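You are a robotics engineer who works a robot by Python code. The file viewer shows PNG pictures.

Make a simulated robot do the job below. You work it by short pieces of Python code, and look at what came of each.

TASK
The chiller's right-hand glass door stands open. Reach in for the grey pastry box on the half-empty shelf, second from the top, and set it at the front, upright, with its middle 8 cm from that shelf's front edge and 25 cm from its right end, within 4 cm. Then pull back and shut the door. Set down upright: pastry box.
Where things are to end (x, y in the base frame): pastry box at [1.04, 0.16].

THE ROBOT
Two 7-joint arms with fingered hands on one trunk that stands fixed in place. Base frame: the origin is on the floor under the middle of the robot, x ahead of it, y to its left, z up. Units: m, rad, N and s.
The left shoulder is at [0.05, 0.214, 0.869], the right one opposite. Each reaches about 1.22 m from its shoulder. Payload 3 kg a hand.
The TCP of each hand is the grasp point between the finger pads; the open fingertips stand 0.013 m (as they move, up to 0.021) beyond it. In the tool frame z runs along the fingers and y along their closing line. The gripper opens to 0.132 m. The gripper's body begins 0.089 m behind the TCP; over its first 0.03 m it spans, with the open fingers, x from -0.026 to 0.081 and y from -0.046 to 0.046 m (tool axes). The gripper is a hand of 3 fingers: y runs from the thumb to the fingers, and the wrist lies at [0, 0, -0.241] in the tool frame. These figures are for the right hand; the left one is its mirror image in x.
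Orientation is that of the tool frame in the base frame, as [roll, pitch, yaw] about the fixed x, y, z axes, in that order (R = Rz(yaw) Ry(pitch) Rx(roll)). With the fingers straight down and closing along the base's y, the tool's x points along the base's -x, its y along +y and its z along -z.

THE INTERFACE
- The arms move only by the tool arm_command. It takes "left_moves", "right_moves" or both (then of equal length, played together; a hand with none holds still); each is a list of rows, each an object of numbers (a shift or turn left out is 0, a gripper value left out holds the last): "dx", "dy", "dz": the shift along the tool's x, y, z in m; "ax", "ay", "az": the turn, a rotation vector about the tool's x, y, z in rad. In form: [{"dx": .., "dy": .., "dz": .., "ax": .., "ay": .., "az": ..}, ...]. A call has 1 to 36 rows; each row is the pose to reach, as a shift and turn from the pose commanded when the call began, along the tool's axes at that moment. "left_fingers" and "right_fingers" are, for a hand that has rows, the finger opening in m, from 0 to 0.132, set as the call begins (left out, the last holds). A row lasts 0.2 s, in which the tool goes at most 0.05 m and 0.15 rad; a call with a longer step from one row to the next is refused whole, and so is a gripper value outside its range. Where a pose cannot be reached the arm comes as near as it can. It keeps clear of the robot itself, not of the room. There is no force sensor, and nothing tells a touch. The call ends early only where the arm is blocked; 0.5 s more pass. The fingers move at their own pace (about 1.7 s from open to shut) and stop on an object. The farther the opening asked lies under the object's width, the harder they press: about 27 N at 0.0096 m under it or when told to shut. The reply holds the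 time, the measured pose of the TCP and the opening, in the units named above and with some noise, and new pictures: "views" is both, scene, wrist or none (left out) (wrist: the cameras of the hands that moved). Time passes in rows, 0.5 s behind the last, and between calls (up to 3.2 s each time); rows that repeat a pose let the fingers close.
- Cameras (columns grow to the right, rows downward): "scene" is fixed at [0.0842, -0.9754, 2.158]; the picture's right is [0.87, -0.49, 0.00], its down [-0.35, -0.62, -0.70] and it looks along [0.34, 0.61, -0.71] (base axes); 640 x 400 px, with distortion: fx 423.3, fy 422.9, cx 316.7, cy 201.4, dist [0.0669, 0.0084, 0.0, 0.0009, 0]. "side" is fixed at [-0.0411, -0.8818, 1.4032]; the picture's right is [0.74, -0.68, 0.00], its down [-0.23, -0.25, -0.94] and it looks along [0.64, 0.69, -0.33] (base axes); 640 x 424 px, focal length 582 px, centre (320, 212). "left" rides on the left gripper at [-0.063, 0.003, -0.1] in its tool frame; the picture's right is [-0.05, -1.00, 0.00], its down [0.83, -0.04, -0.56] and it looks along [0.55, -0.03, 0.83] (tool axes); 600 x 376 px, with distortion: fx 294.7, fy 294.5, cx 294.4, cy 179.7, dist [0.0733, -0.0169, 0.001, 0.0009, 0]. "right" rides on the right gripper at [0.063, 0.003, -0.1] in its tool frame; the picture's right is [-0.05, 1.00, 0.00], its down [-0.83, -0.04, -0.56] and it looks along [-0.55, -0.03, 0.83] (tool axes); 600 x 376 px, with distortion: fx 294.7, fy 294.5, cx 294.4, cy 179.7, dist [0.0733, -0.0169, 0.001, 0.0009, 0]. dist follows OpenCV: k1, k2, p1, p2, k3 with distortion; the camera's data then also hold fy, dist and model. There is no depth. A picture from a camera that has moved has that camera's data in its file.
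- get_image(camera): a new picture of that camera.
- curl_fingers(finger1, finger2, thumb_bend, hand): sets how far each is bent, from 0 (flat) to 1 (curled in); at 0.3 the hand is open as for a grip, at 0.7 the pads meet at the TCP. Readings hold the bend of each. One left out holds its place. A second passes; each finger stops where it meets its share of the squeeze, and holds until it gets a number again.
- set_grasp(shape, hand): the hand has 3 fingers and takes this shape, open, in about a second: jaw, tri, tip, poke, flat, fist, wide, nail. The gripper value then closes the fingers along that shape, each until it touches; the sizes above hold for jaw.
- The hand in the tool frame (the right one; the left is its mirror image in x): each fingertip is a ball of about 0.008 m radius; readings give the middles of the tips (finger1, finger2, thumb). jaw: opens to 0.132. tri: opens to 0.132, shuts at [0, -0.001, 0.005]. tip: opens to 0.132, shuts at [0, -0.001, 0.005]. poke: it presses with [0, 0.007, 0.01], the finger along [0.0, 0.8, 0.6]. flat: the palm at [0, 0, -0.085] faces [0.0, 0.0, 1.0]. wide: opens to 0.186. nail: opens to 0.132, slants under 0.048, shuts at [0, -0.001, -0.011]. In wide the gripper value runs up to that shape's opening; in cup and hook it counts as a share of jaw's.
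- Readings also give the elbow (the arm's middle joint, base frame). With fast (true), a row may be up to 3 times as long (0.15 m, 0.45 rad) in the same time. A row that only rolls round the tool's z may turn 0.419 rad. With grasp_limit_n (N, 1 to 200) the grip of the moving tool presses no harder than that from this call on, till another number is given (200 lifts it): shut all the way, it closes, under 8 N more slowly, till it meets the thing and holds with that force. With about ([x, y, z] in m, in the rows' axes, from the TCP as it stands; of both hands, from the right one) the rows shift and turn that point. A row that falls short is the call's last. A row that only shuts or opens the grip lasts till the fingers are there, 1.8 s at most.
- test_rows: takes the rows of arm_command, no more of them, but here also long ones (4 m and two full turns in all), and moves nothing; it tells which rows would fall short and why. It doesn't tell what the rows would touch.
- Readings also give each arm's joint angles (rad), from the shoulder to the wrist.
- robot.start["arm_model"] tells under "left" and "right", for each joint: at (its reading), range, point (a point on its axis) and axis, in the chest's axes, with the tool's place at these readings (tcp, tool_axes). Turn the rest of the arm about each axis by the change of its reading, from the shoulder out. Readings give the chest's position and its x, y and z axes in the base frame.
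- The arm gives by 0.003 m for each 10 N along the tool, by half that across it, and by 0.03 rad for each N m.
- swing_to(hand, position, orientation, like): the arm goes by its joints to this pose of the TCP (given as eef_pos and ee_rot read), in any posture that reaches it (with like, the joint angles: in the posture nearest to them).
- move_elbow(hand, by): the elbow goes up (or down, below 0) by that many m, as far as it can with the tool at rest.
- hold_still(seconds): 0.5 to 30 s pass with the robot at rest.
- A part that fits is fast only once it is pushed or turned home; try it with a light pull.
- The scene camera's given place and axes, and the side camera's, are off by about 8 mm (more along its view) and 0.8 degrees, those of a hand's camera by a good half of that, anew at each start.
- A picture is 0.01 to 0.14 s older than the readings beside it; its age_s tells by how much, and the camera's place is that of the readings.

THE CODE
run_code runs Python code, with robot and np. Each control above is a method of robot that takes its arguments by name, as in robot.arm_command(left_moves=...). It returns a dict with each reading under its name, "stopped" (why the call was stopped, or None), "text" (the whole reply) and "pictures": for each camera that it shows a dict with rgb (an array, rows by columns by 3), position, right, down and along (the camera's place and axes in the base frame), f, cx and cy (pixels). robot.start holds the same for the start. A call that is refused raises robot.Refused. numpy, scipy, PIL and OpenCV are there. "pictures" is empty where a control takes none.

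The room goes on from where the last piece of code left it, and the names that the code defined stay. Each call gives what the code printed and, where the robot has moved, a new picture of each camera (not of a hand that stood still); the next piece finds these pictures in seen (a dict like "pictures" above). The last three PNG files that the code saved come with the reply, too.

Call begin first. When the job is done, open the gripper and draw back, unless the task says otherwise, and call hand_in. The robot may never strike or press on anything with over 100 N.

Request:
begin()

```text
The code runs in /workdir/runs/start0.
t: 0.0
left_eef_pos: [0.5589, 0.2133, 1.1589]
left_ee_rot: [3.141, -0.001, -3.141]
left_opening: 0.1315
left_shape: jaw
left_bend: [0.3, 0.3, 0.3]
left_fingertips: [[-0.0121, 0.0738, 0.0051], [0.0118, 0.0741, 0.0052], [-0.0003, -0.075, 0.0044]]
left_joint angles: [0.148, 0.101, -0.087, 0.267, 0.171, 0.588, 1.51]
left_elbow: [0.3104, 0.1985, 1.4645]
right_eef_pos: [0.5591, -0.2134, 1.1593]
right_ee_rot: [3.141, 0.0, -3.14]
right_opening: 0.1319
right_shape: jaw
right_bend: [0.3, 0.3, 0.3]
right_fingertips: [[0.0115, 0.0745, 0.0046], [-0.012, 0.0743, 0.0049], [0.0002, -0.0749, 0.0037]]
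right_joint angles: [0.052, 0.103, -0.031, 0.269, 0.061, 0.586, -1.593]
right_elbow: [0.3106, -0.2092, 1.4687]
chest position: [-0.0002, -0.0007, 0.9535]
chest axes: [[1.0, 0.0, 0.0], [0.0, 1.0, 0.0], [0.0, 0.0, 1.0]]
at 0 s; pictures: scene, right, left, side
```

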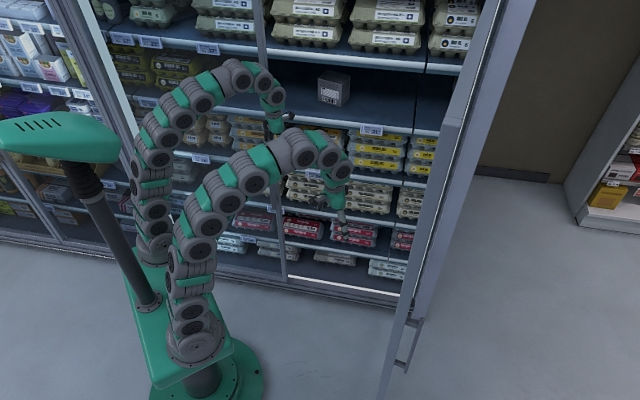

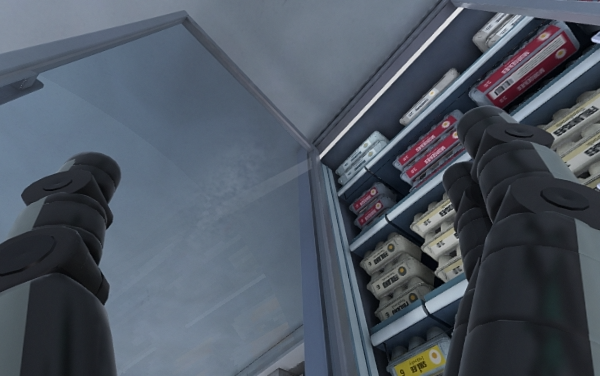

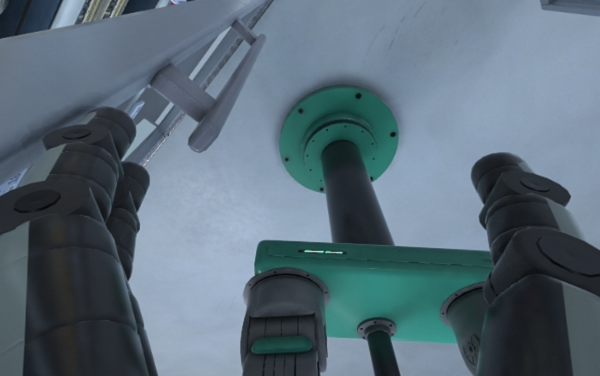

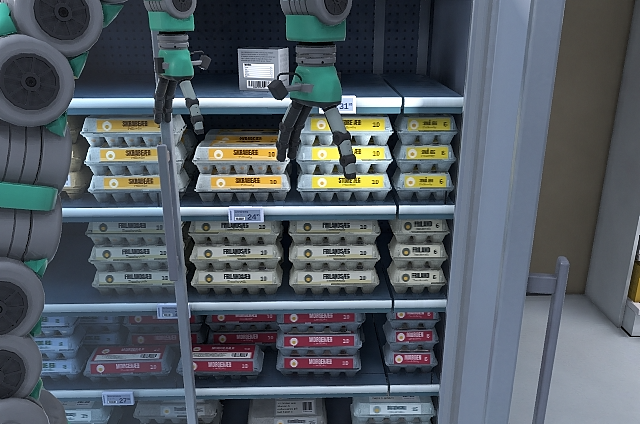

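```python
import json, cv2
from PIL import Image
s=robot.start
print(s.keys())
for k,v in s['pictures'].items():
    print(k,{a:(b if a!='rgb' else b.shape) for a,b in v.items()})
print(s['arm_model'])
def save(p,name,scale=2,crop=None):
    im=Image.fromarray(p['rgb'] if isinstance(p,dict) else p)
    if crop: im=im.crop(crop)
    im=im.resize((int(im.width*scale),int(im.height*scale)),Image.LANCZOS); im.save(name)
save(s['pictures']['scene'],'a.png',2.5)
save(s['pictures']['side'],'b.png',2.5)
```

```text
dict_keys(['stopped', 'text', 't', 'left_eef_pos', 'left_ee_rot', 'left_opening', 'left_shape', 'left_bend', 'left_fingertips', 'left_joint angles', 'left_elbow', 'right_eef_pos', 'right_ee_rot', 'right_opening', 'right_shape', 'right_bend', 'right_fingertips', 'right_joint angles', 'right_elbow', 'chest position', 'chest axes', 'pictures', 'arm_model'])
scene {'position': array([ 0.0842, -0.9754,  2.158 ]), 'right': array([ 0.8732, -0.4874,  0.    ]), 'down': array([-0.3484, -0.6241, -0.6994]), 'along': array([ 0.3409,  0.6107, -0.7147]), 'f': 423.3, 'cx': 316.7, 'cy': 201.4, 'fy': 422.9, 'dist': array([0.0669, 0.0084, 0.    , 0.0009, 0.    ]), 'model': 'radial', 'age_s': 0.081, 'rgb': (400, 640, 3)}
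right {'position': array([ 0.4955, -0.2102,  1.2592]), 'right': array([5.270e-02, 9.986e-01, 2.000e-04]), 'down': array([ 0.8312, -0.0439,  0.5542]), 'along': array([ 0.5535, -0.029 , -0.8324]), 'f': 294.7, 'cx': 294.4, 'cy': 179.7, 'fy': 294.5, 'dist': array([ 0.0733, -0.0169,  0.001 ,  0.0009,  0.    ]), 'model': 'radial', 'age_s': 0.022, 'rgb': (376, 600, 3)}
left {'position': array([0.6223, 0.2166, 1.2608]), 'right': array([ 5.180e-02, -9.987e-01, -7.000e-04]), 'down': array([-0.8309, -0.0434,  0.5546]), 'along': array([-0.554 , -0.0281, -0.832 ]), 'f': 294.7, 'cx': 294.4, 'cy': 179.7, 'fy': 294.5, 'dist': array([ 0.0733, -0.0169,  0.001 ,  0.0009,  0.    ]), 'model': 'radial', 'age_s': 0.033, 'rgb': (376, 600, 3)}
side {'position': array([-0.0411, -0.8818,  1.4032]), 'right': array([ 0.7357, -0.6773,  0.    ]), 'down': array([-0.2264, -0.2459, -0.9425]), 'along': array([ 0.6383,  0.6934, -0.3343]), 'f': 582.5, 'cx': 320.0, 'cy': 212.0, 'age_s': 0.123, 'rgb': (424, 640, 3)}
{'left': {'at': [0.14783, 0.10105, -0.08796, 0.26634, 0.17104, 0.5887, 1.50936], 'range': [[-2.46091, 2.46091], [-0.41888, 0.64577], [-0.62832, 0.62832], [-0.29671, 0.64577], [-2.86234, 2.86234], [-0.68068, 0.68068], [-3.00197, 3.00197]], 'point': [[0.05, 0.2137, -0.085], [0.0726, 0.2171, 0.1496], [0.1182, 0.2172, 0.2939], [0.309, 0.1984, 0.5112], [0.3832, 0.2029, 0.5258], [0.5591, 0.2137, 0.4464], [0.5591, 0.2137, 0.3864]], 'axis': [[0.0, 0.0, 1.0], [-0.4418, 2.9673, 0.0], [-1.8881, -0.2811, 0.5967], [-0.3734, 3.9261, 0.6681], [-0.9792, -0.0602, -0.1938], [-0.184, 2.9944, 0.0], [0.0002, 0.0, 1.0]], 'slides': [False, False, False, False, False, False, False], 'tcp': [0.5591, 0.2137, 0.2051], 'tool_axes': [[-1.0, 0.0001, 0.0002], [0.0001, 1.0, 0.0], [-0.0002, 0.0, -1.0]]}, 'right': {'at': [0.05253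, 0.1028, -0.03142, 0.26843, 0.06074, 0.58608, -1.59279], 'range': [[-2.46091, 2.46091], [-0.41888, 0.64577], [-0.62832, 0.62832], [-0.29671, 0.64577], [-2.86234, 2.86234], [-0.68068, 0.68068], [-3.00197, 3.00197]], 'point': [[0.05, -0.2138, -0.085], [0.0732, -0.215, 0.1495], [0.1192, -0.215, 0.2939], [0.3086, -0.2082, 0.5128], [0.383, -0.2099, 0.5269], [0.559, -0.2137, 0.4466], [0.559, -0.2137, 0.3866]], 'axis': [[0.0, 0.0, -1.0], [0.1573, 2.9959, 0.0], [1.9031, -0.0999, -0.6068], [0.1333, 3.9906, -0.239], [0.9822, -0.0216, 0.1866], [0.0661, 2.9993, -0.0001], [0.0, 0.0, -1.0]], 'slides': [False, False, False, False, False, False, False], 'tcp': [0.559, -0.2138, 0.2053], 'tool_axes': [[-1.0, 0.0, 0.0], [0.0, 1.0, 0.0], [0.0, 0.0, -1.0]]}}
at 0 s; pictures: a.png, b.png
```

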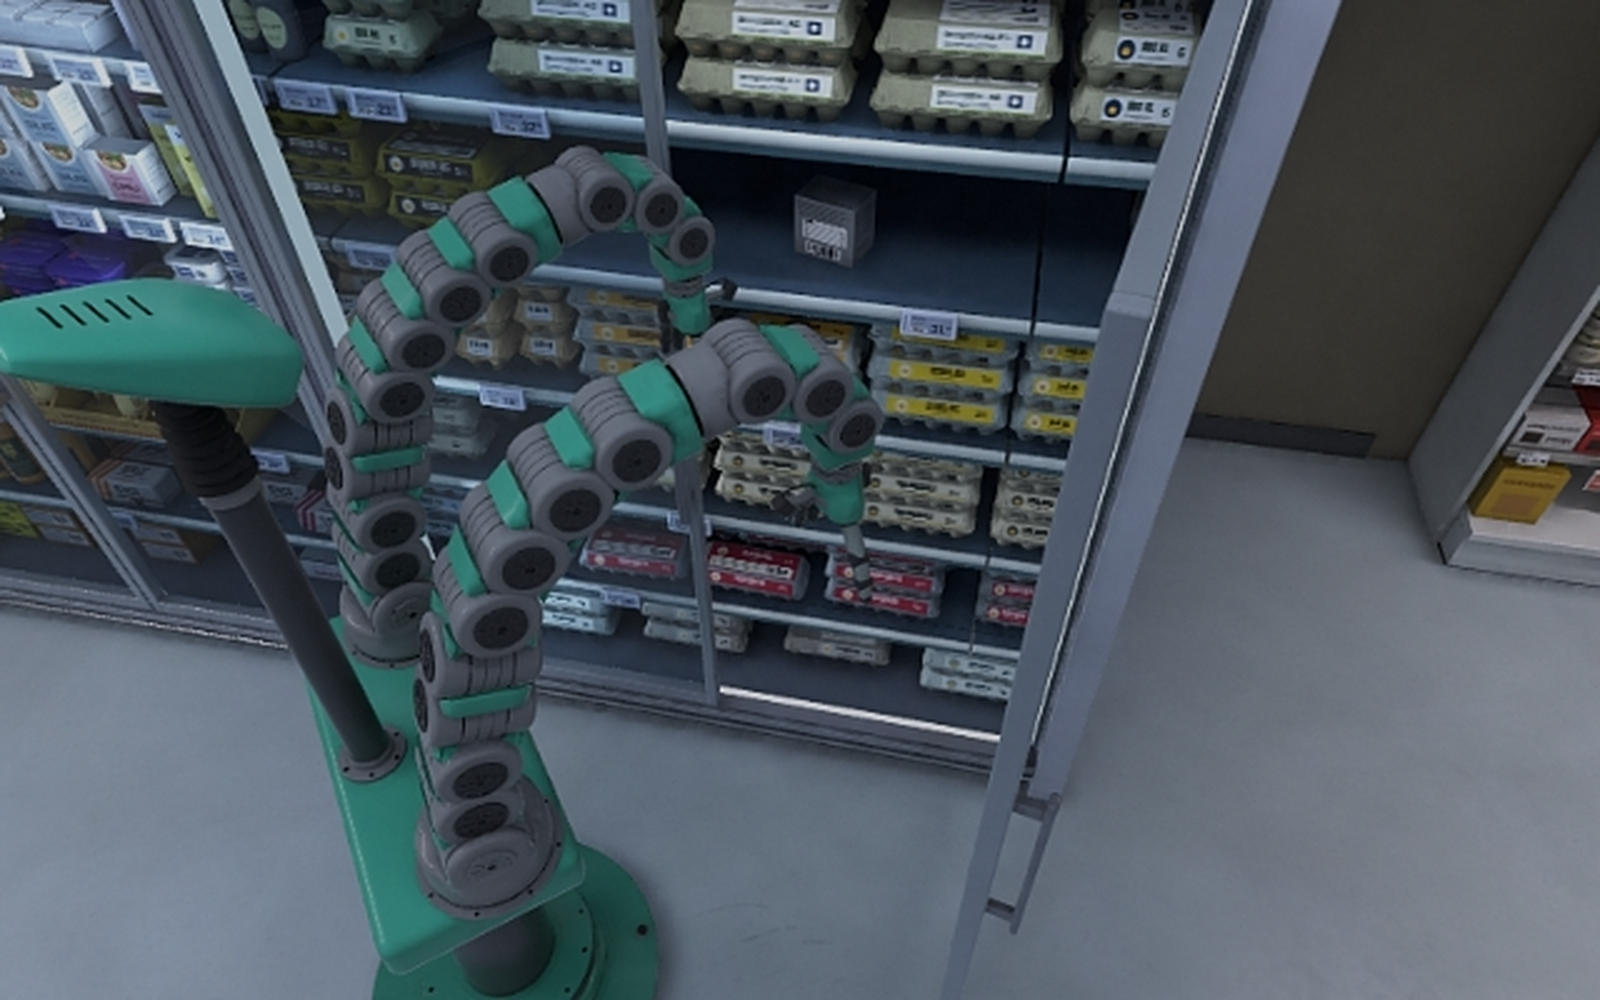

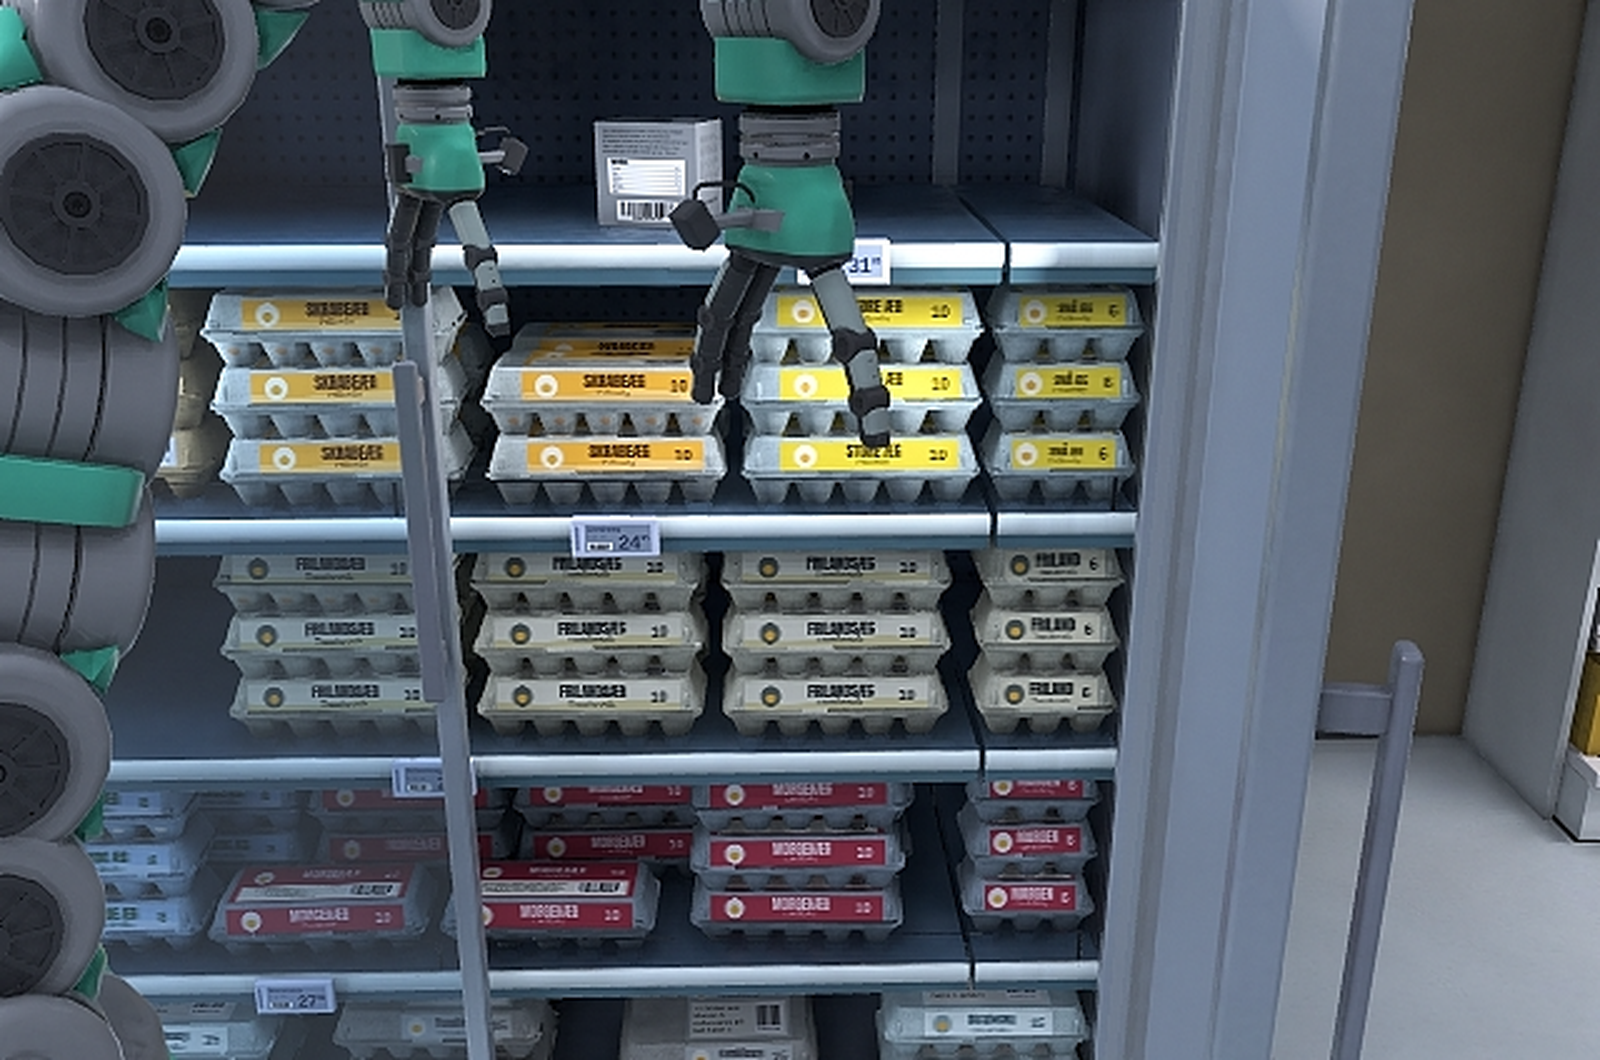

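```python
from scipy.spatial.transform import Rotation as Rot
np.set_printoptions(precision=4,suppress=True)
def K(p): return np.array([[p['f'],0,p['cx']],[0,p.get('fy',p['f']),p['cy']],[0,0,1.]])
def Rc(p): return np.array([p['right'],p['down'],p['along']]).T
def ray(p,uv,sc=1,off=(0,0)):
    u=(uv[0]+.5)/sc-.5+off[0]; v=(uv[1]+.5)/sc-.5+off[1]
    d=p.get('dist',np.zeros(5))
    n=cv2.undistortPoints(np.array([[[u,v]]],float),K(p),np.array(d,float))[0,0]
    r=Rc(p)@np.array([n[0],n[1],1]); return np.array(p['position']),r/np.linalg.norm(r)
def tri(*rays):
    A=np.zeros((3,3));b=np.zeros(3)
    for o,d in rays:
        M=np.eye(3)-np.outer(d,d);A+=M;b+=M@o
    x=np.linalg.solve(A,b)
    return x,[round(float(np.linalg.norm(np.cross(x-o,d))),4) for o,d in rays]
def onz(r,z):
    o,d=r; return o+d*(z-o[2])/d[2]
def proj(p,X):
    X=np.atleast_2d(np.array(X,float)); c=(X-p['position'])@Rc(p)
    return cv2.projectPoints(c,np.zeros(3),np.zeros(3),K(p),np.array(p.get('dist',np.zeros(5)),float))[0][:,0]
P0=s['pictures']; sc,sd=P0['scene'],P0['side']
for n,a,b in [('slit2',(1033,320),(1005,243)),('slit3',(1006,447),(994,514)),('tag31',(928,324),(843,261)),('tag24',(786,434),(615,537)),('boxTL',(795,195),(595,122)),('boxBL',(795,250),(599,224)),('boxTR',(855,210),(695,122)),('boxTRback',(876,189),(720,120)),('handle top',(1055,795),(1408,645)),('slit5',(973,645),(972,962)),('tag27',(620,598),(294,996)),('tag4',(689,522),(432,777))]:
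    print(n,*tri(ray(sc,a,2.5),ray(sd,b,2.5)))
for h in ['left','right']:
    print(h,proj(sc,s[h+'_eef_pos'])*2.5,proj(sd,s[h+'_eef_pos'])*2.5)
save(P0['right'],'a.png',2.5);save(P0['left'],'b.png',2.5)
save(sc,'c.png',8,(290,50,440,150))
```

```text
slit2 [1.0517 0.0133 1.1972] [0.0033, 0.0033]
slit3 [1.0633 0.0245 0.9195] [0.0003, 0.0003]
tag31 [0.918  0.0968 1.1847] [0.0033, 0.0033]
tag24 [0.7522 0.2503 0.9101] [0.0027, 0.0027]
boxTL [0.8252 0.3536 1.3017] [0.0046, 0.0046]
boxBL [0.8263 0.3557 1.2015] [0.005, 0.005]
boxTR [0.8827 0.267  1.3033] [0.0048, 0.0048]
boxTRback [0.948  0.3085 1.3003] [0.0042, 0.0042]
handle top [ 0.615  -0.605   1.1144] [0.0003, 0.0003]
slit5 [1.0542 0.0093 0.3842] [0.0076, 0.0076]
tag27 [0.4627 0.4808 0.3816] [0.007, 0.007]
tag4 [0.5998 0.3797 0.6436] [0.0064, 0.0064]
left [[682.6767 365.6664]] [[442.7271 321.9448]]
right [[825.9183 548.8215]] [[782.5205 419.5877]]
at 0 s; pictures: a.png, b.png, c.png
```

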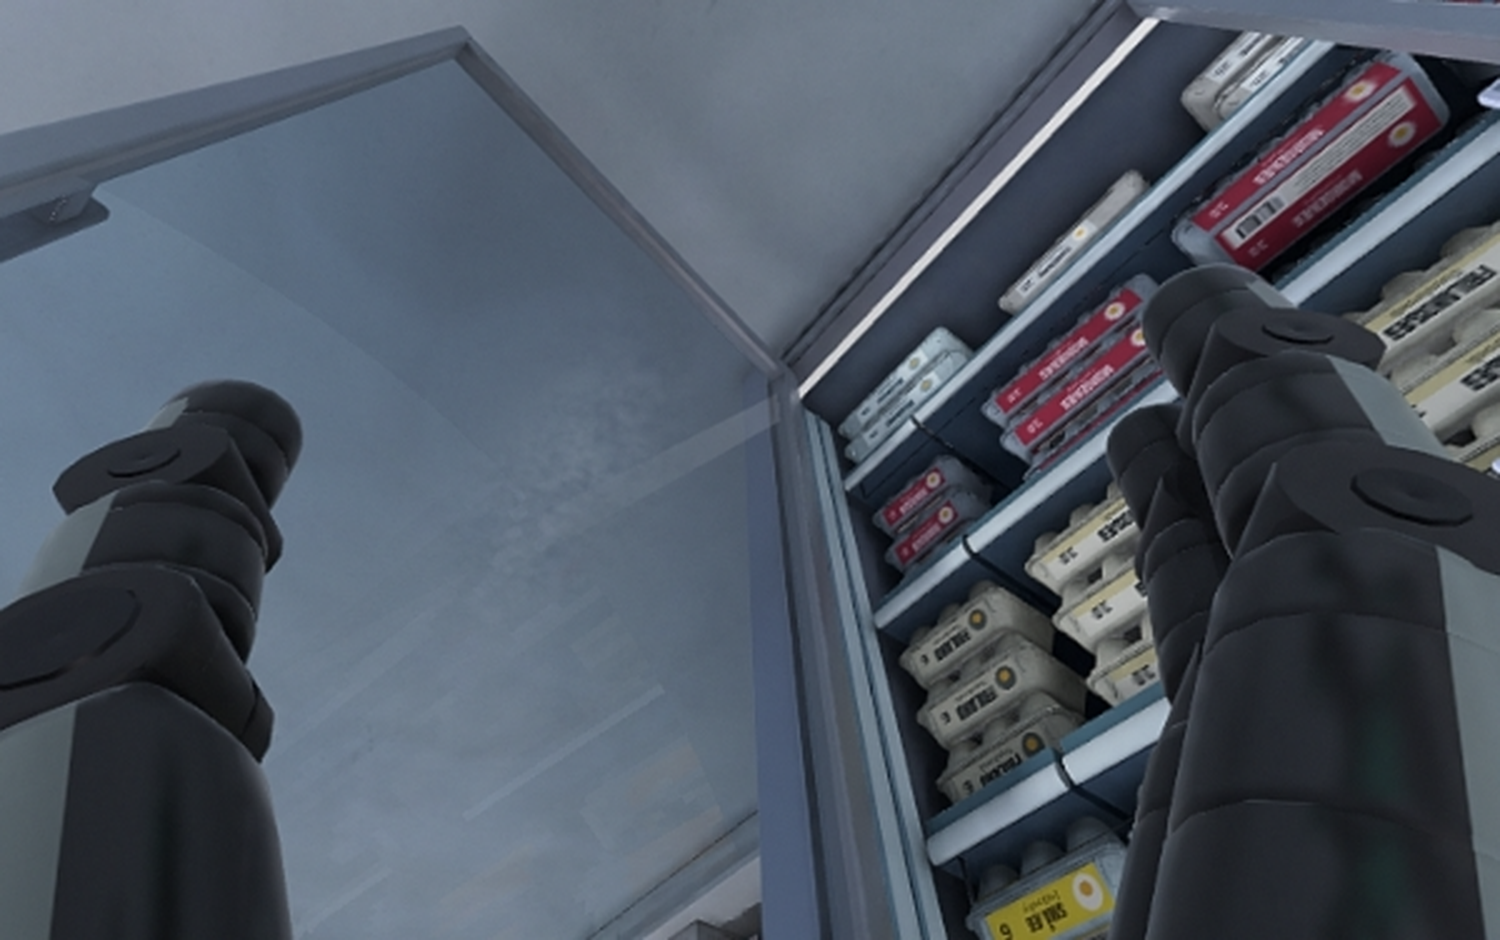

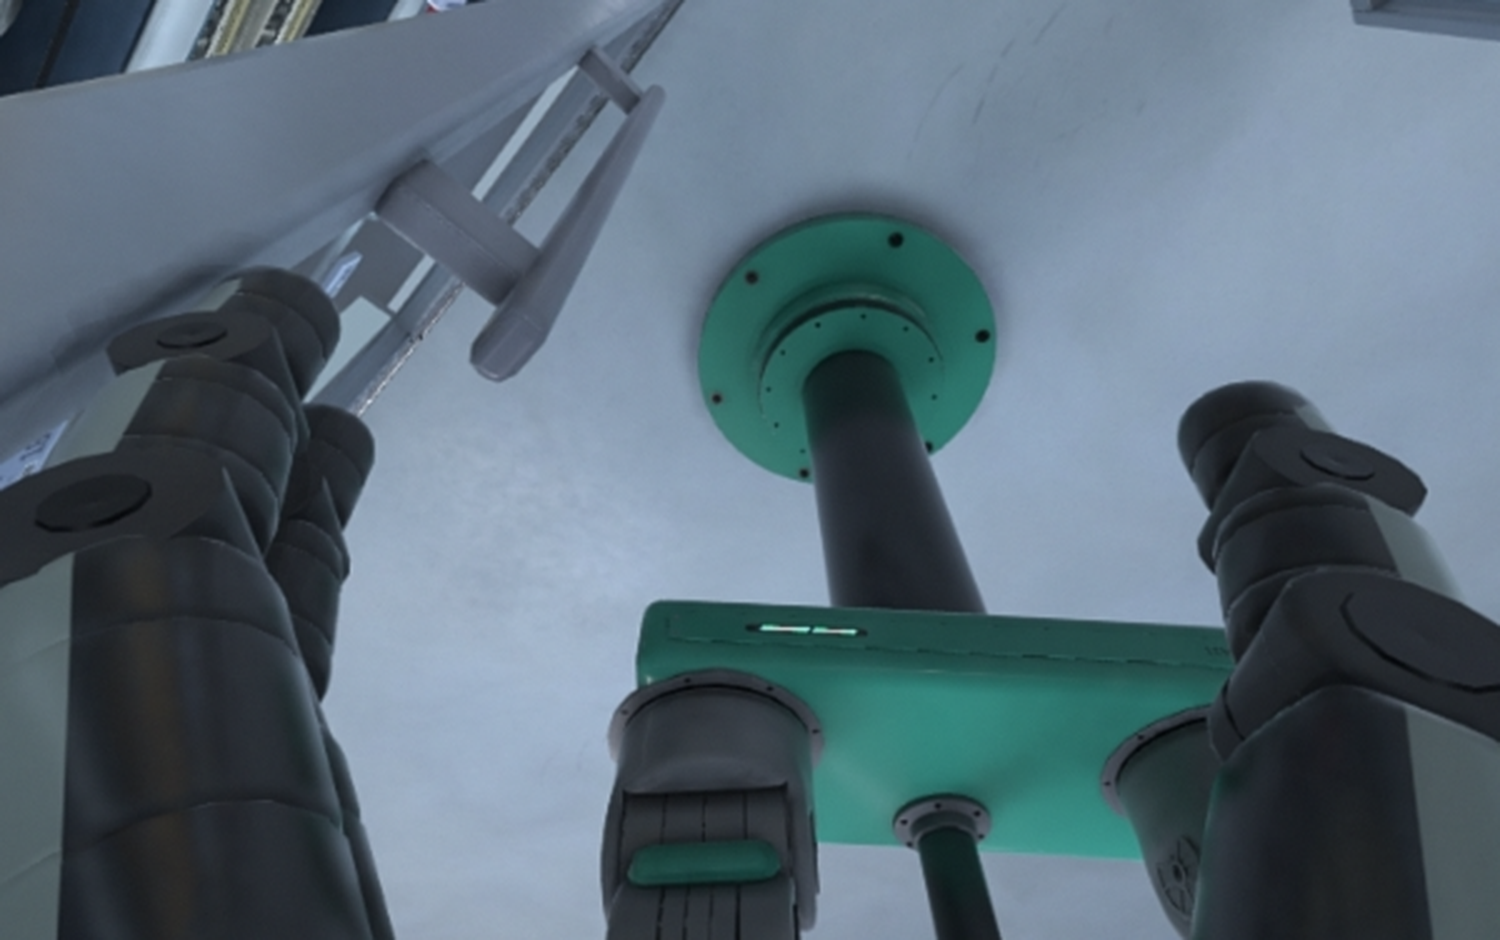

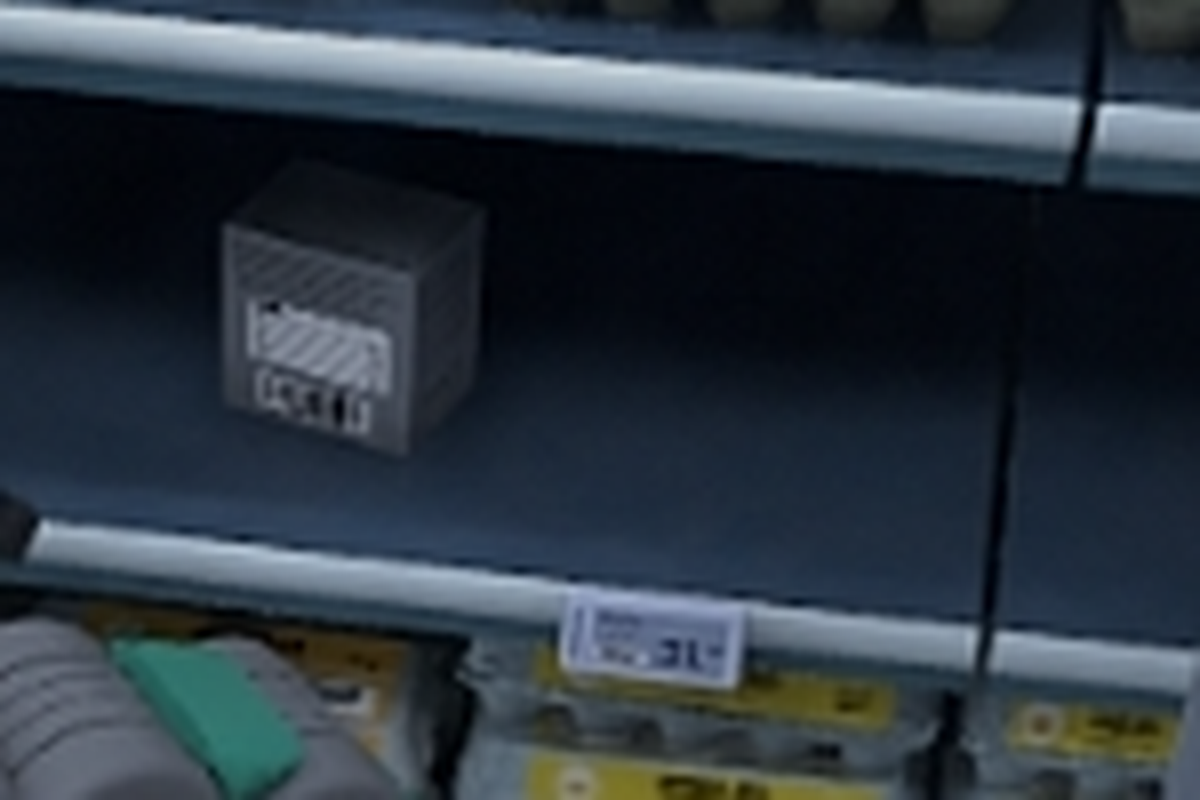

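```python
from scipy.optimize import least_squares
CH=np.array([0,0,0.9535])
RNG=np.array(s['arm_model']['right']['range'])
def rx(a): c,s_=np.cos(a),np.sin(a); return np.array([[1,0,0],[0,c,-s_],[0,s_,c]])
def ry(a): c,s_=np.cos(a),np.sin(a); return np.array([[c,0,s_],[0,1,0],[-s_,0,c]])
def rz(a): c,s_=np.cos(a),np.sin(a); return np.array([[c,-s_,0],[s_,c,0],[0,0,1]])
PAR=np.array([0.0,0.0757,0.0757,0.0757,0.0757,0.064,0.076,0.2413])
def fk(q,h,par=None):
    par=PAR if par is None else par
    z0,L2,L3,L4,L5,a,Lw,Lt=par
    sg=1 if h=='left' else -1
    p=CH+np.array([0.05,0.2137*sg,z0]); R=rz(sg*q[0]); pts=[p.copy()]
    for i in range(3):
        R=R@ry(q[1]); p=p+R[:,2]*(L2 if i<2 else L3); pts.append(p)
    for i in range(2):
        R=R@rx(-sg*q[2]); p=p+R[:,2]*L3; pts.append(p)
    for i in range(4):
        R=R@ry(q[3]); p=p+R[:,2]*(L4 if i<3 else L5); pts.append(p)
    R=R@rz(-sg*q[4]); p=p+R[:,2]*a; pts.append(p)
    for i in range(3):
        R=R@ry(q[5]); p=p+R[:,2]*(Lw if i<2 else Lt); pts.append(p)
    R=R@rz(-sg*q[6]+OFF7[h])
    return p,R,np.array(pts)
OFF7={'left':np.pi/2,'right':np.pi/2}
for h in ['left','right']:
    m=s['arm_model'][h]
    p,R,pts=fk(m['at'],h)
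    print(h,p-CH,m['tcp']);print(R.T);print(pts[[2,4,8,9,12]]-CH); print(np.array(m['point']))
```

```text
left [0.5578 0.2136 0.2041] [0.5591, 0.2137, 0.2051]
[[-1.      0.0001  0.0003]
 [ 0.0001  1.      0.    ]
 [-0.0003  0.     -1.    ]]
[[0.0726 0.2171 0.1495]
 [0.1182 0.2171 0.2937]
 [0.3089 0.1983 0.5107]
 [0.383  0.2029 0.5254]
 [0.5579 0.2136 0.4454]]
[[ 0.05    0.2137 -0.085 ]
 [ 0.0726  0.2171  0.1496]
 [ 0.1182  0.2172  0.2939]
 [ 0.309   0.1984  0.5112]
 [ 0.3832  0.2029  0.5258]
 [ 0.5591  0.2137  0.4464]
 [ 0.5591  0.2137  0.3864]]
right [ 0.5578 -0.2137  0.2043] [0.559, -0.2138, 0.2053]
[[-1.      0.0001 -0.0003]
 [ 0.0001  1.     -0.0002]
 [ 0.0003 -0.0002 -1.    ]]
[[ 0.0732 -0.2149  0.1494]
 [ 0.1192 -0.215   0.2936]
 [ 0.3085 -0.2082  0.5123]
 [ 0.3828 -0.2098  0.5265]
 [ 0.5578 -0.2137  0.4456]]
[[ 0.05   -0.2138 -0.085 ]
 [ 0.0732 -0.215   0.1495]
 [ 0.1192 -0.215   0.2939]
 [ 0.3086 -0.2082  0.5128]
 [ 0.383  -0.2099  0.5269]
 [ 0.559  -0.2137  0.4466]
 [ 0.559  -0.2137  0.3866]]
at 0 s; pictures: none, as the robot has not moved
```

```python
PAR=np.array([0.0,0.0758,0.0758,0.0758,0.0758,0.065,0.0758,0.2413])
for h in ['left','right']:
    m=s['arm_model'][h]; print(fk(m['at'],h)[0]-CH-m['tcp'])
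rc,lc=P0['right'],P0['left']
print('door bottom corner',tri(ray(rc,(462,28),2.5),ray(lc,(1355,22),2.5)))
print('left handle top',tri(ray(lc,(497,362),2.5),ray(sd,(405,366),2.5)))
print('left handle bottom',tri(ray(lc,(655,92),2.5),ray(sd,(434,700),2.5)))
print('slit3',tri(ray(rc,(1058,752),2.5),ray(sd,(994,514),2.5),ray(sc,(1006,447),2.5)))
print('slit4',tri(ray(rc,(965,537),2.5),ray(sd,(981,750),2.5),ray(sc,(990,553),2.5)))
print('slit5',tri(ray(rc,(912,415),2.5),ray(sd,(972,962),2.5),ray(sc,(973,645),2.5)))
print('shelf3 end',tri(ray(rc,(927,822),2.5),ray(sd,(1136,513),2.5)))
print('shelf4 end',tri(ray(rc,(873,612),2.5),ray(sd,(1116,748),2.5)))
print('left door bottom corner',tri(ray(rc,(1125,3),2.5),ray(sc,(717,705),2.5)))
print('handle bottom',tri(ray(rc,(103,210),2.5),ray(sc,(1015,932),2.5)))
for z in [0.1,0.12,0.15,0.2]:
    print(z,'hinge',onz(ray(rc,(785,368),2.5),z),'corner',onz(ray(rc,(462,28),2.5),z),onz(ray(rc,(455,58),2.5),z),'ldoor',onz(ray(sc,(717,705),2.5),z))
for uv in [(1186,0),(1120,700),(1240,0),(1160,1000),(1330,0),(1412,0),(1275,1050),(1408,645),(1320,700),(400,200),(488,1050)]:
    o,d=ray(sd,uv,2.5); print(uv,np.degrees(np.arctan2(d[1],d[0])))
```

```text
[-0.0002 -0.      0.0001]
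[-0.      0.0001  0.0002]
door bottom corner (array([ 0.5669, -0.5732,  0.1329]), [0.0022, 0.0022])
left handle top (array([0.5462, 0.2649, 1.1151]), [0.0005, 0.0005])
left handle bottom (array([0.5491, 0.2628, 0.7928]), [0.005, 0.005])
slit3 (array([1.0582, 0.0233, 0.9085]), [0.0233, 0.0122, 0.0116])
slit4 (array([1.0489, 0.0123, 0.6513]), [0.019, 0.0064, 0.0156])
slit5 (array([1.0399, 0.0015, 0.3933]), [0.0114, 0.0057, 0.0128])
shelf3 end (array([ 1.132 , -0.087 ,  0.9165]), [0.0193, 0.0193])
shelf4 end (array([ 1.1287, -0.0924,  0.6662]), [0.0094, 0.0094])
left door bottom corner (array([0.5843, 0.2654, 0.165 ]), [0.0006, 0.0006])
handle bottom (array([ 0.616 , -0.6128,  0.7763]), [0.0004, 0.0004])
0.1 hinge [ 1.0977 -0.1568  0.1   ] corner [ 0.5669 -0.5831  0.1   ] [ 0.601  -0.6023  0.1   ] ldoor [0.601  0.3053 0.1   ]
0.12 hinge [ 1.0873 -0.1577  0.12  ] corner [ 0.5656 -0.5767  0.12  ] [ 0.5991 -0.5955  0.12  ] ldoor [0.596  0.2929 0.12  ]
0.15 hinge [ 1.0717 -0.1591  0.15  ] corner [ 0.5638 -0.567   0.15  ] [ 0.5964 -0.5854  0.15  ] ldoor [0.5885 0.2742 0.15  ]
0.2 hinge [ 1.0458 -0.1614  0.2   ] corner [ 0.5607 -0.5509  0.2   ] [ 0.5919 -0.5684  0.2   ] ldoor [0.5759 0.2431 0.2   ]
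(1186, 0) 33.40953159004006
(1120, 700) 33.732254192230215
(1240, 0) 31.54525466883443
(1160, 1000) 30.905744855515277
(1330, 0) 28.514475582101035
(1412, 0) 25.844759160904694
(1275, 1050) 25.78732645182456
(1408, 645) 22.897943698976274
(1320, 700) 25.834982485415043
(400, 200) 62.49041458413897
(488, 1050) 61.99036443389416
at 0 s; pictures: none, as the robot has not moved
```

```python
last=dict(s)
def Rm(rpy): return Rot.from_euler('xyz',rpy).as_matrix()
def rpy(R): return Rot.from_matrix(R).as_euler('xyz')
cmd={h:(np.array(s[h+'_eef_pos']),Rm(s[h+'_ee_rot'])) for h in ['left','right']}
def meas(h): return np.array(last[h+'_eef_pos']),Rm(last[h+'_ee_rot'])
def Q(h): return np.array(last[h+'_joint angles'])
def report(r,h):
    p,R=meas(h)
    print('t',r['t'],'stopped',r['stopped'],h,'pos',p,'err',(p-cmd[h][0]).round(4),'rot err',np.round(Rot.from_matrix(R@cmd[h][1].T).magnitude(),4),'open',r[h+'_opening'],'q',r[h+'_joint angles'])
def interp(p0,R0,p1,R1,step=0.03,rstep=0.1):
    rv=Rot.from_matrix(R0.T@R1).as_rotvec()
    n=max(1,int(np.ceil(max(np.linalg.norm(p1-p0)/step,np.linalg.norm(rv)/rstep))))
    return [(p0+(p1-p0)*k/n,R0@Rot.from_rotvec(rv*k/n).as_matrix()) for k in range(1,n+1)]
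def rows(h,poses):
    p0,R0=cmd[h];out=[]
    for p,R in poses:
        d=R0.T@(p-p0);a=Rot.from_matrix(R0.T@R).as_rotvec()
        out.append(dict(zip(['dx','dy','dz','ax','ay','az'],map(float,list(d)+list(a)))))
    return out
def play(h,poses,fingers=None,**kw):
    global last
    for i in range(0,len(poses),36):
        ch=poses[i:i+36]
        a={h+'_moves':rows(h,ch)}
        if fingers is not None: a[h+'_fingers']=fingers
        r=robot.arm_command(**a,**kw); last=r
        cmd[h]=ch[-1]
        report(r,h)
        if r['stopped'] or np.linalg.norm(meas(h)[0]-cmd[h][0])>0.012:
            print(r['text']); cmd[h]=meas(h); return False
    return True
def path(h,wps,step=0.03,rstep=0.1):
    p0,R0=cmd[h];out=[]
    for p,R in wps:
        p=np.array(p,float); R=R0 if R is None else R
        out+=interp(p0,R0,p,R,step,rstep);p0,R0=p,R
    return out
def go(h,p,R=None,step=0.03,rstep=0.1,**kw): return play(h,path(h,[(p,R)],step,rstep),**kw)
def test(h,poses):
    r=robot.test_rows(**{h+'_moves':rows(h,poses)}); print(r['text']); return r
def ik(h,p,R,q0,w=0.003):
    q0=np.clip(q0,RNG[:,0]+1e-3,RNG[:,1]-1e-3)
    wt=np.array([1,3,2,4,1,3,1.])
    def f(q):
        pp,RR,_=fk(q,h); return np.r_[pp-p,0.3*Rot.from_matrix(RR@R.T).as_rotvec(),w*wt*(q-q0)]
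    r=least_squares(f,q0,bounds=(RNG[:,0],RNG[:,1]))
    return r.x,np.linalg.norm(r.fun[:3]),np.linalg.norm(r.fun[3:6])/0.3
pl=path('left',[([0.50,0.18,1.18],None),([0.33,0.21,1.36],None)])
test('left',pl)
q=Q('left')
for p,R in pl[::2]+[pl[-1]]:
    q,e,er=ik('left',p,R,q);print(p,q,round(e,4),fk(q,'left')[2][:,0].min().round(3))
```

```text
left hand would fall short: row 8, 9, 10, 11, 12 (row 8: joint 6 at its end (1 is at the shoulder); short by 0.007 m and 0.0 rad; no clear posture reaches the last pose from here; it does with the tool turned by [0.0, -0.262, 0.0] rad about the base axes)
left fingertips at the last pose, as now bent (base frame): [[0.342, 0.285, 1.355], [0.318, 0.285, 1.355], [0.33, 0.136, 1.356]]
[0.5393 0.2022 1.1659] [ 0.1311  0.0834 -0.0921  0.2797  0.1811  0.5887  1.5218] 0.0 0.05
[0.5  0.18 1.18] [ 0.0968  0.0497 -0.101   0.3029  0.2034  0.5916  1.5466] 0.0 0.05
[0.4622 0.1867 1.22  ] [ 0.1065  0.0245 -0.0892  0.2933  0.1867  0.6298  1.5371] 0.0 0.05
[0.4244 0.1933 1.26  ] [ 0.1179  0.0042 -0.076   0.276   0.168   0.6734  1.5288] 0.0 0.05
[0.3867 0.2    1.3   ] [-0.0382 -0.028  -0.0012  0.2844  0.0022  0.6807  1.6104] 0.013 0.025
[0.3489 0.2067 1.34  ] [-0.0233 -0.0649 -0.0003  0.2955  0.0001  0.6807  1.5946] 0.0318 -0.009
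[0.33 0.21 1.36] [-0.0129 -0.082  -0.0003  0.2996  0.0001  0.6807  1.5842] 0.0419 -0.024
at 0 s; pictures: scene, side
```

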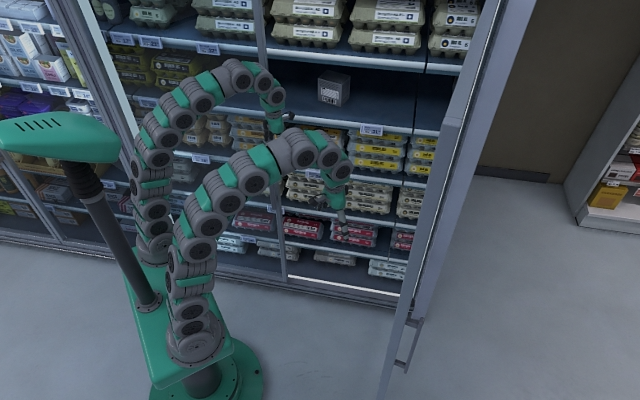

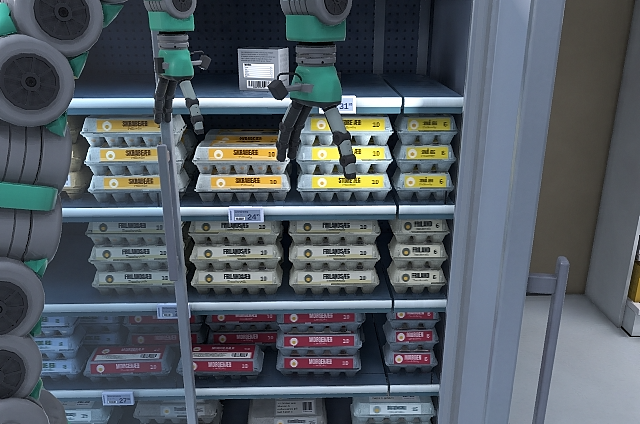

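```python
pl=path('left',[([0.50,0.18,1.175],None),([0.30,0.20,1.20],None)])
test('left',pl)
q=Q('left')
for p,R in pl[::2]+[pl[-1]]:
    q,e,er=ik('left',p,R,q);print(p,q,round(e,4),fk(q,'left')[2][:,0].min().round(3))
def toolR(head,down,roll=0):
    # right hand, camera up; heading & downward pitch in degrees
    h,d=np.radians([head,down])
    z=np.array([np.cos(h)*np.cos(d),np.sin(h)*np.cos(d),-np.sin(d)]);y=np.array([np.sin(h),-np.cos(h),0]);x=np.cross(y,z)
    return np.array([x,y,z]).T@rz(np.radians(roll))
for nm,p in [('box',[0.886,0.331,1.255]),('tgt',[1.04,0.16,1.255]),('tgt-1.5',[1.026,0.155,1.255])]:
  for hd in [20,28,34,42,50]:
    for dn in [0,10,20]:
        q,e,er=ik('right',np.array(p),toolR(hd,dn),np.array([-0.4,0.3,0,0.1,0,0.1,0]),w=0.0005)
        print(nm,hd,dn,q.round(2),round(e,4),round(er,3))
```

```text
every row is in reach
left fingertips at the last pose, as now bent (base frame): [[0.312, 0.275, 1.195], [0.288, 0.275, 1.195], [0.3, 0.126, 1.196]]
[0.5393 0.2022 1.1643] [ 0.1308  0.0832 -0.0924  0.2815  0.1816  0.5867  1.521 ] 0.0 0.05
[0.5   0.18  1.175] [ 0.0955  0.0487 -0.1022  0.3082  0.205   0.5855  1.5443] 0.0 0.05
[0.4429 0.1857 1.1821] [ 0.0895 -0.0011 -0.0989  0.3515  0.1999  0.5789  1.5145] 0.0 0.049
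[0.3857 0.1914 1.1893] [ 0.0861 -0.049  -0.094   0.3867  0.1879  0.5807  1.4897] 0.0 0.008
[0.3286 0.1971 1.1964] [ 0.087  -0.0954 -0.0871  0.4147  0.1697  0.5904  1.4687] 0.0 -0.033
[0.3 0.2 1.2] [ 0.0898 -0.1181 -0.0827  0.426   0.1583  0.5982  1.459 ] 0.0 -0.053
box 20 0 [-0.83  0.32  0.1   0.16  1.25 -0.11  0.21] 0.0 0.0
box 20 10 [-0.72  0.34  0.02  0.1   2.31 -0.15 -0.76] 0.0 0.0
box 20 20 [-0.66  0.42 -0.01 -0.06 -0.37  0.32  1.91] 0.0038 0.009
box 28 0 [-0.81  0.31  0.14  0.18  0.72 -0.05  0.69] 0.0 0.0
box 28 10 [-1.1   0.37  0.3   0.03 -0.23  0.15  1.53] 0.0 0.0
box 28 20 [-0.66  0.39  0.03 -0.03 -0.16  0.28  1.7 ] 0.0 0.0
box 34 0 [-1.13  0.34  0.37  0.09  0.82  0.05  0.39] 0.0 0.0
box 34 10 [-0.8   0.33  0.15  0.11  0.05  0.1   1.35] 0.0 0.0
box 34 20 [-0.62  0.39  0.03 -0.01  0.03  0.27  1.52] 0.0 0.0
box 42 0 [-1.05  0.34  0.35  0.09  1.05  0.12  0.19] 0.0 0.0
box 42 10 [-0.63  0.33  0.08  0.11  0.62  0.13  0.85] 0.0 0.0
box 42 20 [-0.52  0.42  0.01 -0.06  0.26  0.31  1.33] 0.0008 0.002
box 50 0 [-0.87  0.35  0.28  0.09  1.2   0.18  0.13] 0.0 0.0
box 50 10 [-0.56  0.35  0.07  0.08  0.84  0.19  0.67] 0.0 0.0
box 50 20 [-0.48  0.42  0.02 -0.06  0.47  0.33  1.14] 0.0075 0.018
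tgt 20 0 [-0.37  0.46 -0.   -0.05 -0.05  0.13  1.61] 0.002 0.002
tgt 20 10 [-0.36  0.45 -0.   -0.06 -0.03  0.2   1.6 ] 0.0184 0.028
tgt 20 20 [-0.36  0.43 -0.   -0.06 -0.02  0.26  1.59] 0.0383 0.074
tgt 28 0 [-0.32  0.46  0.01 -0.05  0.47  0.14  1.14] 0.0046 0.005
tgt 28 10 [-0.32  0.45  0.01 -0.05  0.29  0.21  1.3 ] 0.0205 0.032
tgt 28 20 [-0.32  0.43  0.01 -0.06  0.21  0.27  1.37] 0.0399 0.079
tgt 34 0 [-0.28  0.46  0.01 -0.05  0.76  0.16  0.87] 0.0103 0.013
tgt 34 10 [-0.29  0.45  0.01 -0.05  0.51  0.22  1.1 ] 0.0251 0.042
tgt 34 20 [-0.3   0.44  0.01 -0.06  0.37  0.27  1.22] 0.0436 0.088
tgt 42 0 [-0.25  0.47  0.02 -0.05  1.01  0.2   0.65] 0.0217 0.035
tgt 42 10 [-0.25  0.45  0.02 -0.05  0.74  0.24  0.89] 0.0346 0.065
tgt 42 20 [-0.26  0.44  0.02 -0.06  0.57  0.29  1.03] 0.0512 0.11
tgt 50 0 [-0.21  0.47  0.02 -0.05  1.18  0.24  0.51] 0.0357 0.068
tgt 50 10 [-0.22  0.45  0.02 -0.05  0.92  0.27  0.73] 0.0469 0.098
tgt 50 20 [-0.23  0.44  0.02 -0.06  0.73  0.31  0.87] 0.0615 0.142
tgt-1.5 20 0 [-0.59  0.41  0.15  0.03  0.17  0.07  1.3 ] 0.0 0.0
tgt-1.5 20 10 [-0.37  0.44 -0.   -0.06 -0.03  0.21  1.6 ] 0.0069 0.011
tgt-1.5 20 20 [-0.36  0.43 -0.   -0.06 -0.02  0.27  1.59] 0.0279 0.056
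tgt-1.5 28 0 [-0.4   0.4   0.06  0.04  0.83  0.09  0.71] 0.0 0.0
tgt-1.5 28 10 [-0.32  0.44  0.01 -0.06  0.29  0.22  1.3 ] 0.0091 0.015
tgt-1.5 28 20 [-0.32  0.43  0.01 -0.06  0.21  0.28  1.37] 0.0295 0.06
tgt-1.5 34 0 [-0.31  0.43  0.03 -0.    0.91  0.15  0.7 ] 0.0 0.0
tgt-1.5 34 10 [-0.28  0.44  0.01 -0.05  0.51  0.23  1.11] 0.014 0.024
tgt-1.5 34 20 [-0.29  0.43  0.01 -0.06  0.38  0.28  1.22] 0.0333 0.07
tgt-1.5 42 0 [-0.24  0.46  0.02 -0.05  1.01  0.21  0.65] 0.0101 0.017
tgt-1.5 42 10 [-0.25  0.45  0.02 -0.05  0.74  0.25  0.89] 0.0239 0.047
tgt-1.5 42 20 [-0.26  0.43  0.02 -0.06  0.57  0.3   1.03] 0.0412 0.092
tgt-1.5 50 0 [-0.21  0.47  0.02 -0.05  1.18  0.25  0.51] 0.0248 0.049
tgt-1.5 50 10 [-0.21  0.45  0.02 -0.05  0.92  0.28  0.73] 0.0366 0.079
tgt-1.5 50 20 [-0.22  0.44  0.02 -0.06  0.73  0.32  0.88] 0.0518 0.123
at 0 s; pictures: scene, side
```

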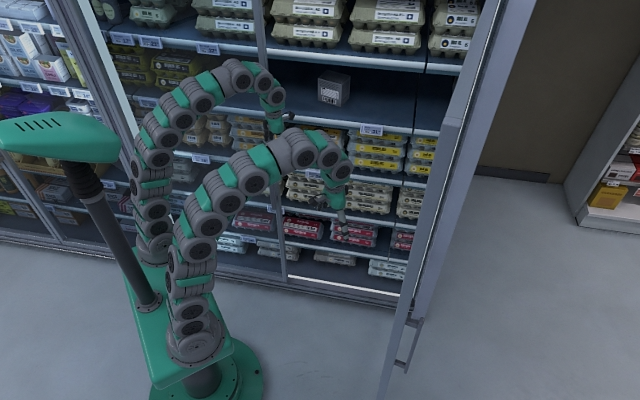

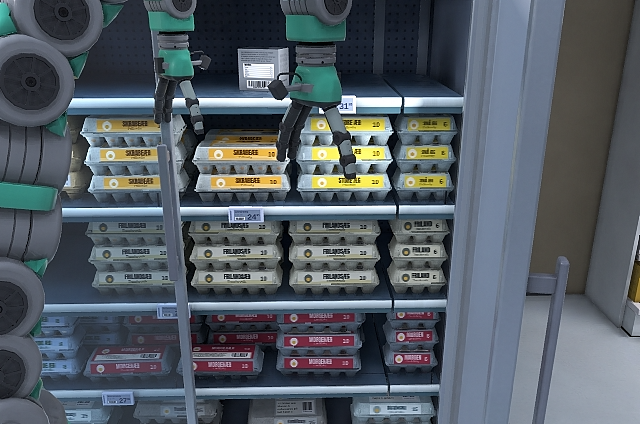

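```python
play('left',pl)
```

```text
t 2.5 stopped None left pos [0.3009 0.2002 1.2001] err [0.0009 0.0002 0.0001] rot err 0.0091 open 0.1315 q [0.094, -0.12, -0.086, 0.428, 0.164, 0.595, 1.452]
at 2 s; pictures: scene, left, side
```

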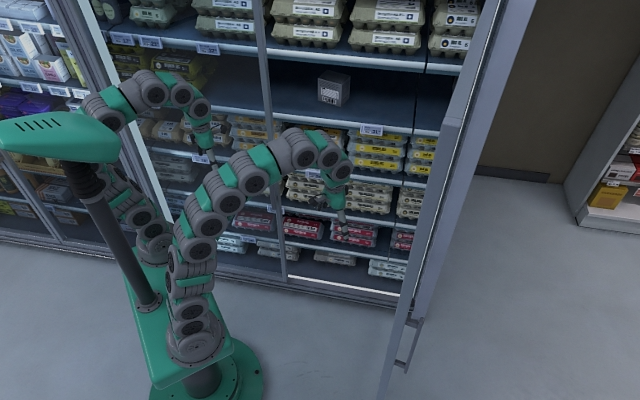

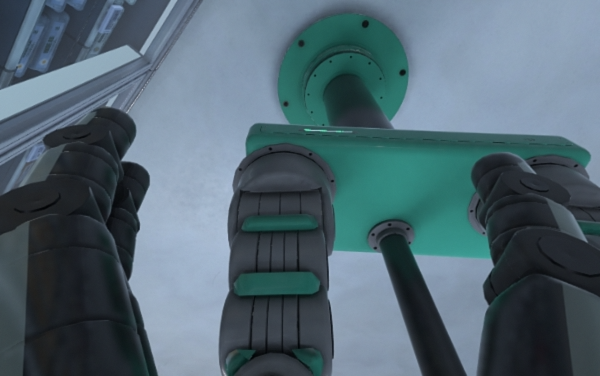

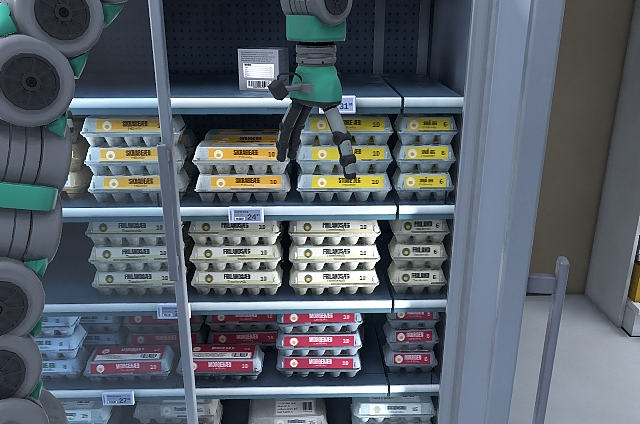

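```python
def sim(h,poses,every=3,q=None):
    q=Q(h) if q is None else q
    for i,(p,R) in enumerate(poses):
        q,e,er=ik(h,p,R,q)
        if i%every==0 or i==len(poses)-1:
            pts=fk(q,h)[2]; print(i,p.round(3),q.round(2),round(e,4),'elbow',pts[8].round(2),'wrist',pts[12].round(2))
    return q
p0,R0=cmd['right']
Ra=R0@rz(np.radians(90));Rb=R0@rz(np.radians(179))
print(ik('right',p0,R0@rz(0.5),Q('right'))[0])
Rl=toolR(25,15)
pl=path('right',[(p0,Ra),(p0,Rb)],rstep=0.3)
sim('right',pl)
```

```text
[ 0.104   0.1023 -0.062   0.2669  0.121   0.5878 -1.1155]
0 [ 0.559 -0.213  1.159] [ 0.08  0.1  -0.05  0.27  0.09  0.59 -1.34] 0.0 elbow [ 0.31 -0.21  1.47] wrist [ 0.56 -0.21  1.4 ]
3 [ 0.559 -0.213  1.159] [ 0.16  0.1  -0.1   0.27  0.19  0.59 -0.59] 0.0 elbow [ 0.31 -0.2   1.46] wrist [ 0.56 -0.21  1.4 ]
6 [ 0.559 -0.213  1.159] [ 0.24  0.1  -0.14  0.26  0.28  0.59  0.16] 0.0 elbow [ 0.31 -0.19  1.46] wrist [ 0.56 -0.21  1.4 ]
9 [ 0.559 -0.213  1.159] [ 0.31  0.09 -0.18  0.26  0.36  0.6   0.91] 0.0 elbow [ 0.31 -0.18  1.46] wrist [ 0.56 -0.21  1.4 ]
11 [ 0.559 -0.213  1.159] [ 0.36  0.09 -0.21  0.25  0.41  0.6   1.41] 0.0 elbow [ 0.31 -0.18  1.46] wrist [ 0.56 -0.21  1.4 ]
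at 2 s; pictures: none, as the robot has not moved
```

```python
LOG=[]
def snap(cams=('scene','side','right')):
    global last
    d={}
    for c in cams:
        r=robot.get_image(camera=c); d[c]=r['pictures'][c]
        if 'right_eef_pos' in r: last=r
    LOG.append((dict(last),d)); print('log',len(LOG)-1); return d
play('right',path('right',[(p0,Ra)],rstep=0.25))
d=snap(); save(d['right'],'a.png',2)
play('right',path('right',[(p0,Rb)],rstep=0.25))
d=snap()
pl=path('right',[([0.66,0.03,1.30],toolR(25,15))])
sim('right',pl); test('right',pl)
```

```text
t 4.2 stopped None right pos [ 0.5591 -0.2135  1.1593] err [ 0.     -0.0001  0.    ] rot err 0.0069 open 0.1319 q [0.257, 0.098, -0.152, 0.26, 0.295, 0.595, -0.098]
log 0
t 6.1 stopped None right pos [ 0.559  -0.2134  1.1585] err [-0.0001  0.     -0.0008] rot err 0.0029 open 0.1319 q [0.433, 0.086, -0.246, 0.248, 0.492, 0.611, 1.391]
log 1
0 [ 0.566 -0.196  1.169] [ 0.41  0.07 -0.25  0.27  0.54  0.58  1.36] 0.0 elbow [ 0.29 -0.16  1.46] wrist [ 0.54 -0.2   1.41]
3 [ 0.588 -0.144  1.2  ] [ 0.33  0.02 -0.25  0.32  0.67  0.48  1.26] 0.0 elbow [ 0.24 -0.13  1.47] wrist [ 0.5  -0.17  1.42]
6 [ 0.61  -0.092  1.23 ] [ 0.2  -0.02 -0.25  0.38  0.83  0.37  1.11] 0.0 elbow [ 0.2  -0.11  1.47] wrist [ 0.47 -0.14  1.42]
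9 [ 0.631 -0.04   1.26 ] [ 0.03 -0.04 -0.23  0.44  1.04  0.24  0.89] 0.0 elbow [ 0.17 -0.11  1.46] wrist [ 0.45 -0.11  1.4 ]
12 [0.653 0.013 1.29 ] [-0.27 -0.03 -0.05  0.49  1.3   0.06  0.33] 0.0001 elbow [ 0.18 -0.16  1.46] wrist [ 0.45 -0.08  1.37]
13 [0.66 0.03 1.3 ] [-0.19 -0.03 -0.18  0.5   1.99  0.13 -0.16] 0.0001 elbow [ 0.17 -0.11  1.45] wrist [ 0.45 -0.07  1.36]
every row is in reach
right fingertips at the last pose, as now bent (base frame): [[0.699, -0.034, 1.31], [0.693, -0.037, 1.287], [0.632, 0.099, 1.299]]
at 6 s; pictures: scene, right, side, a.png
```

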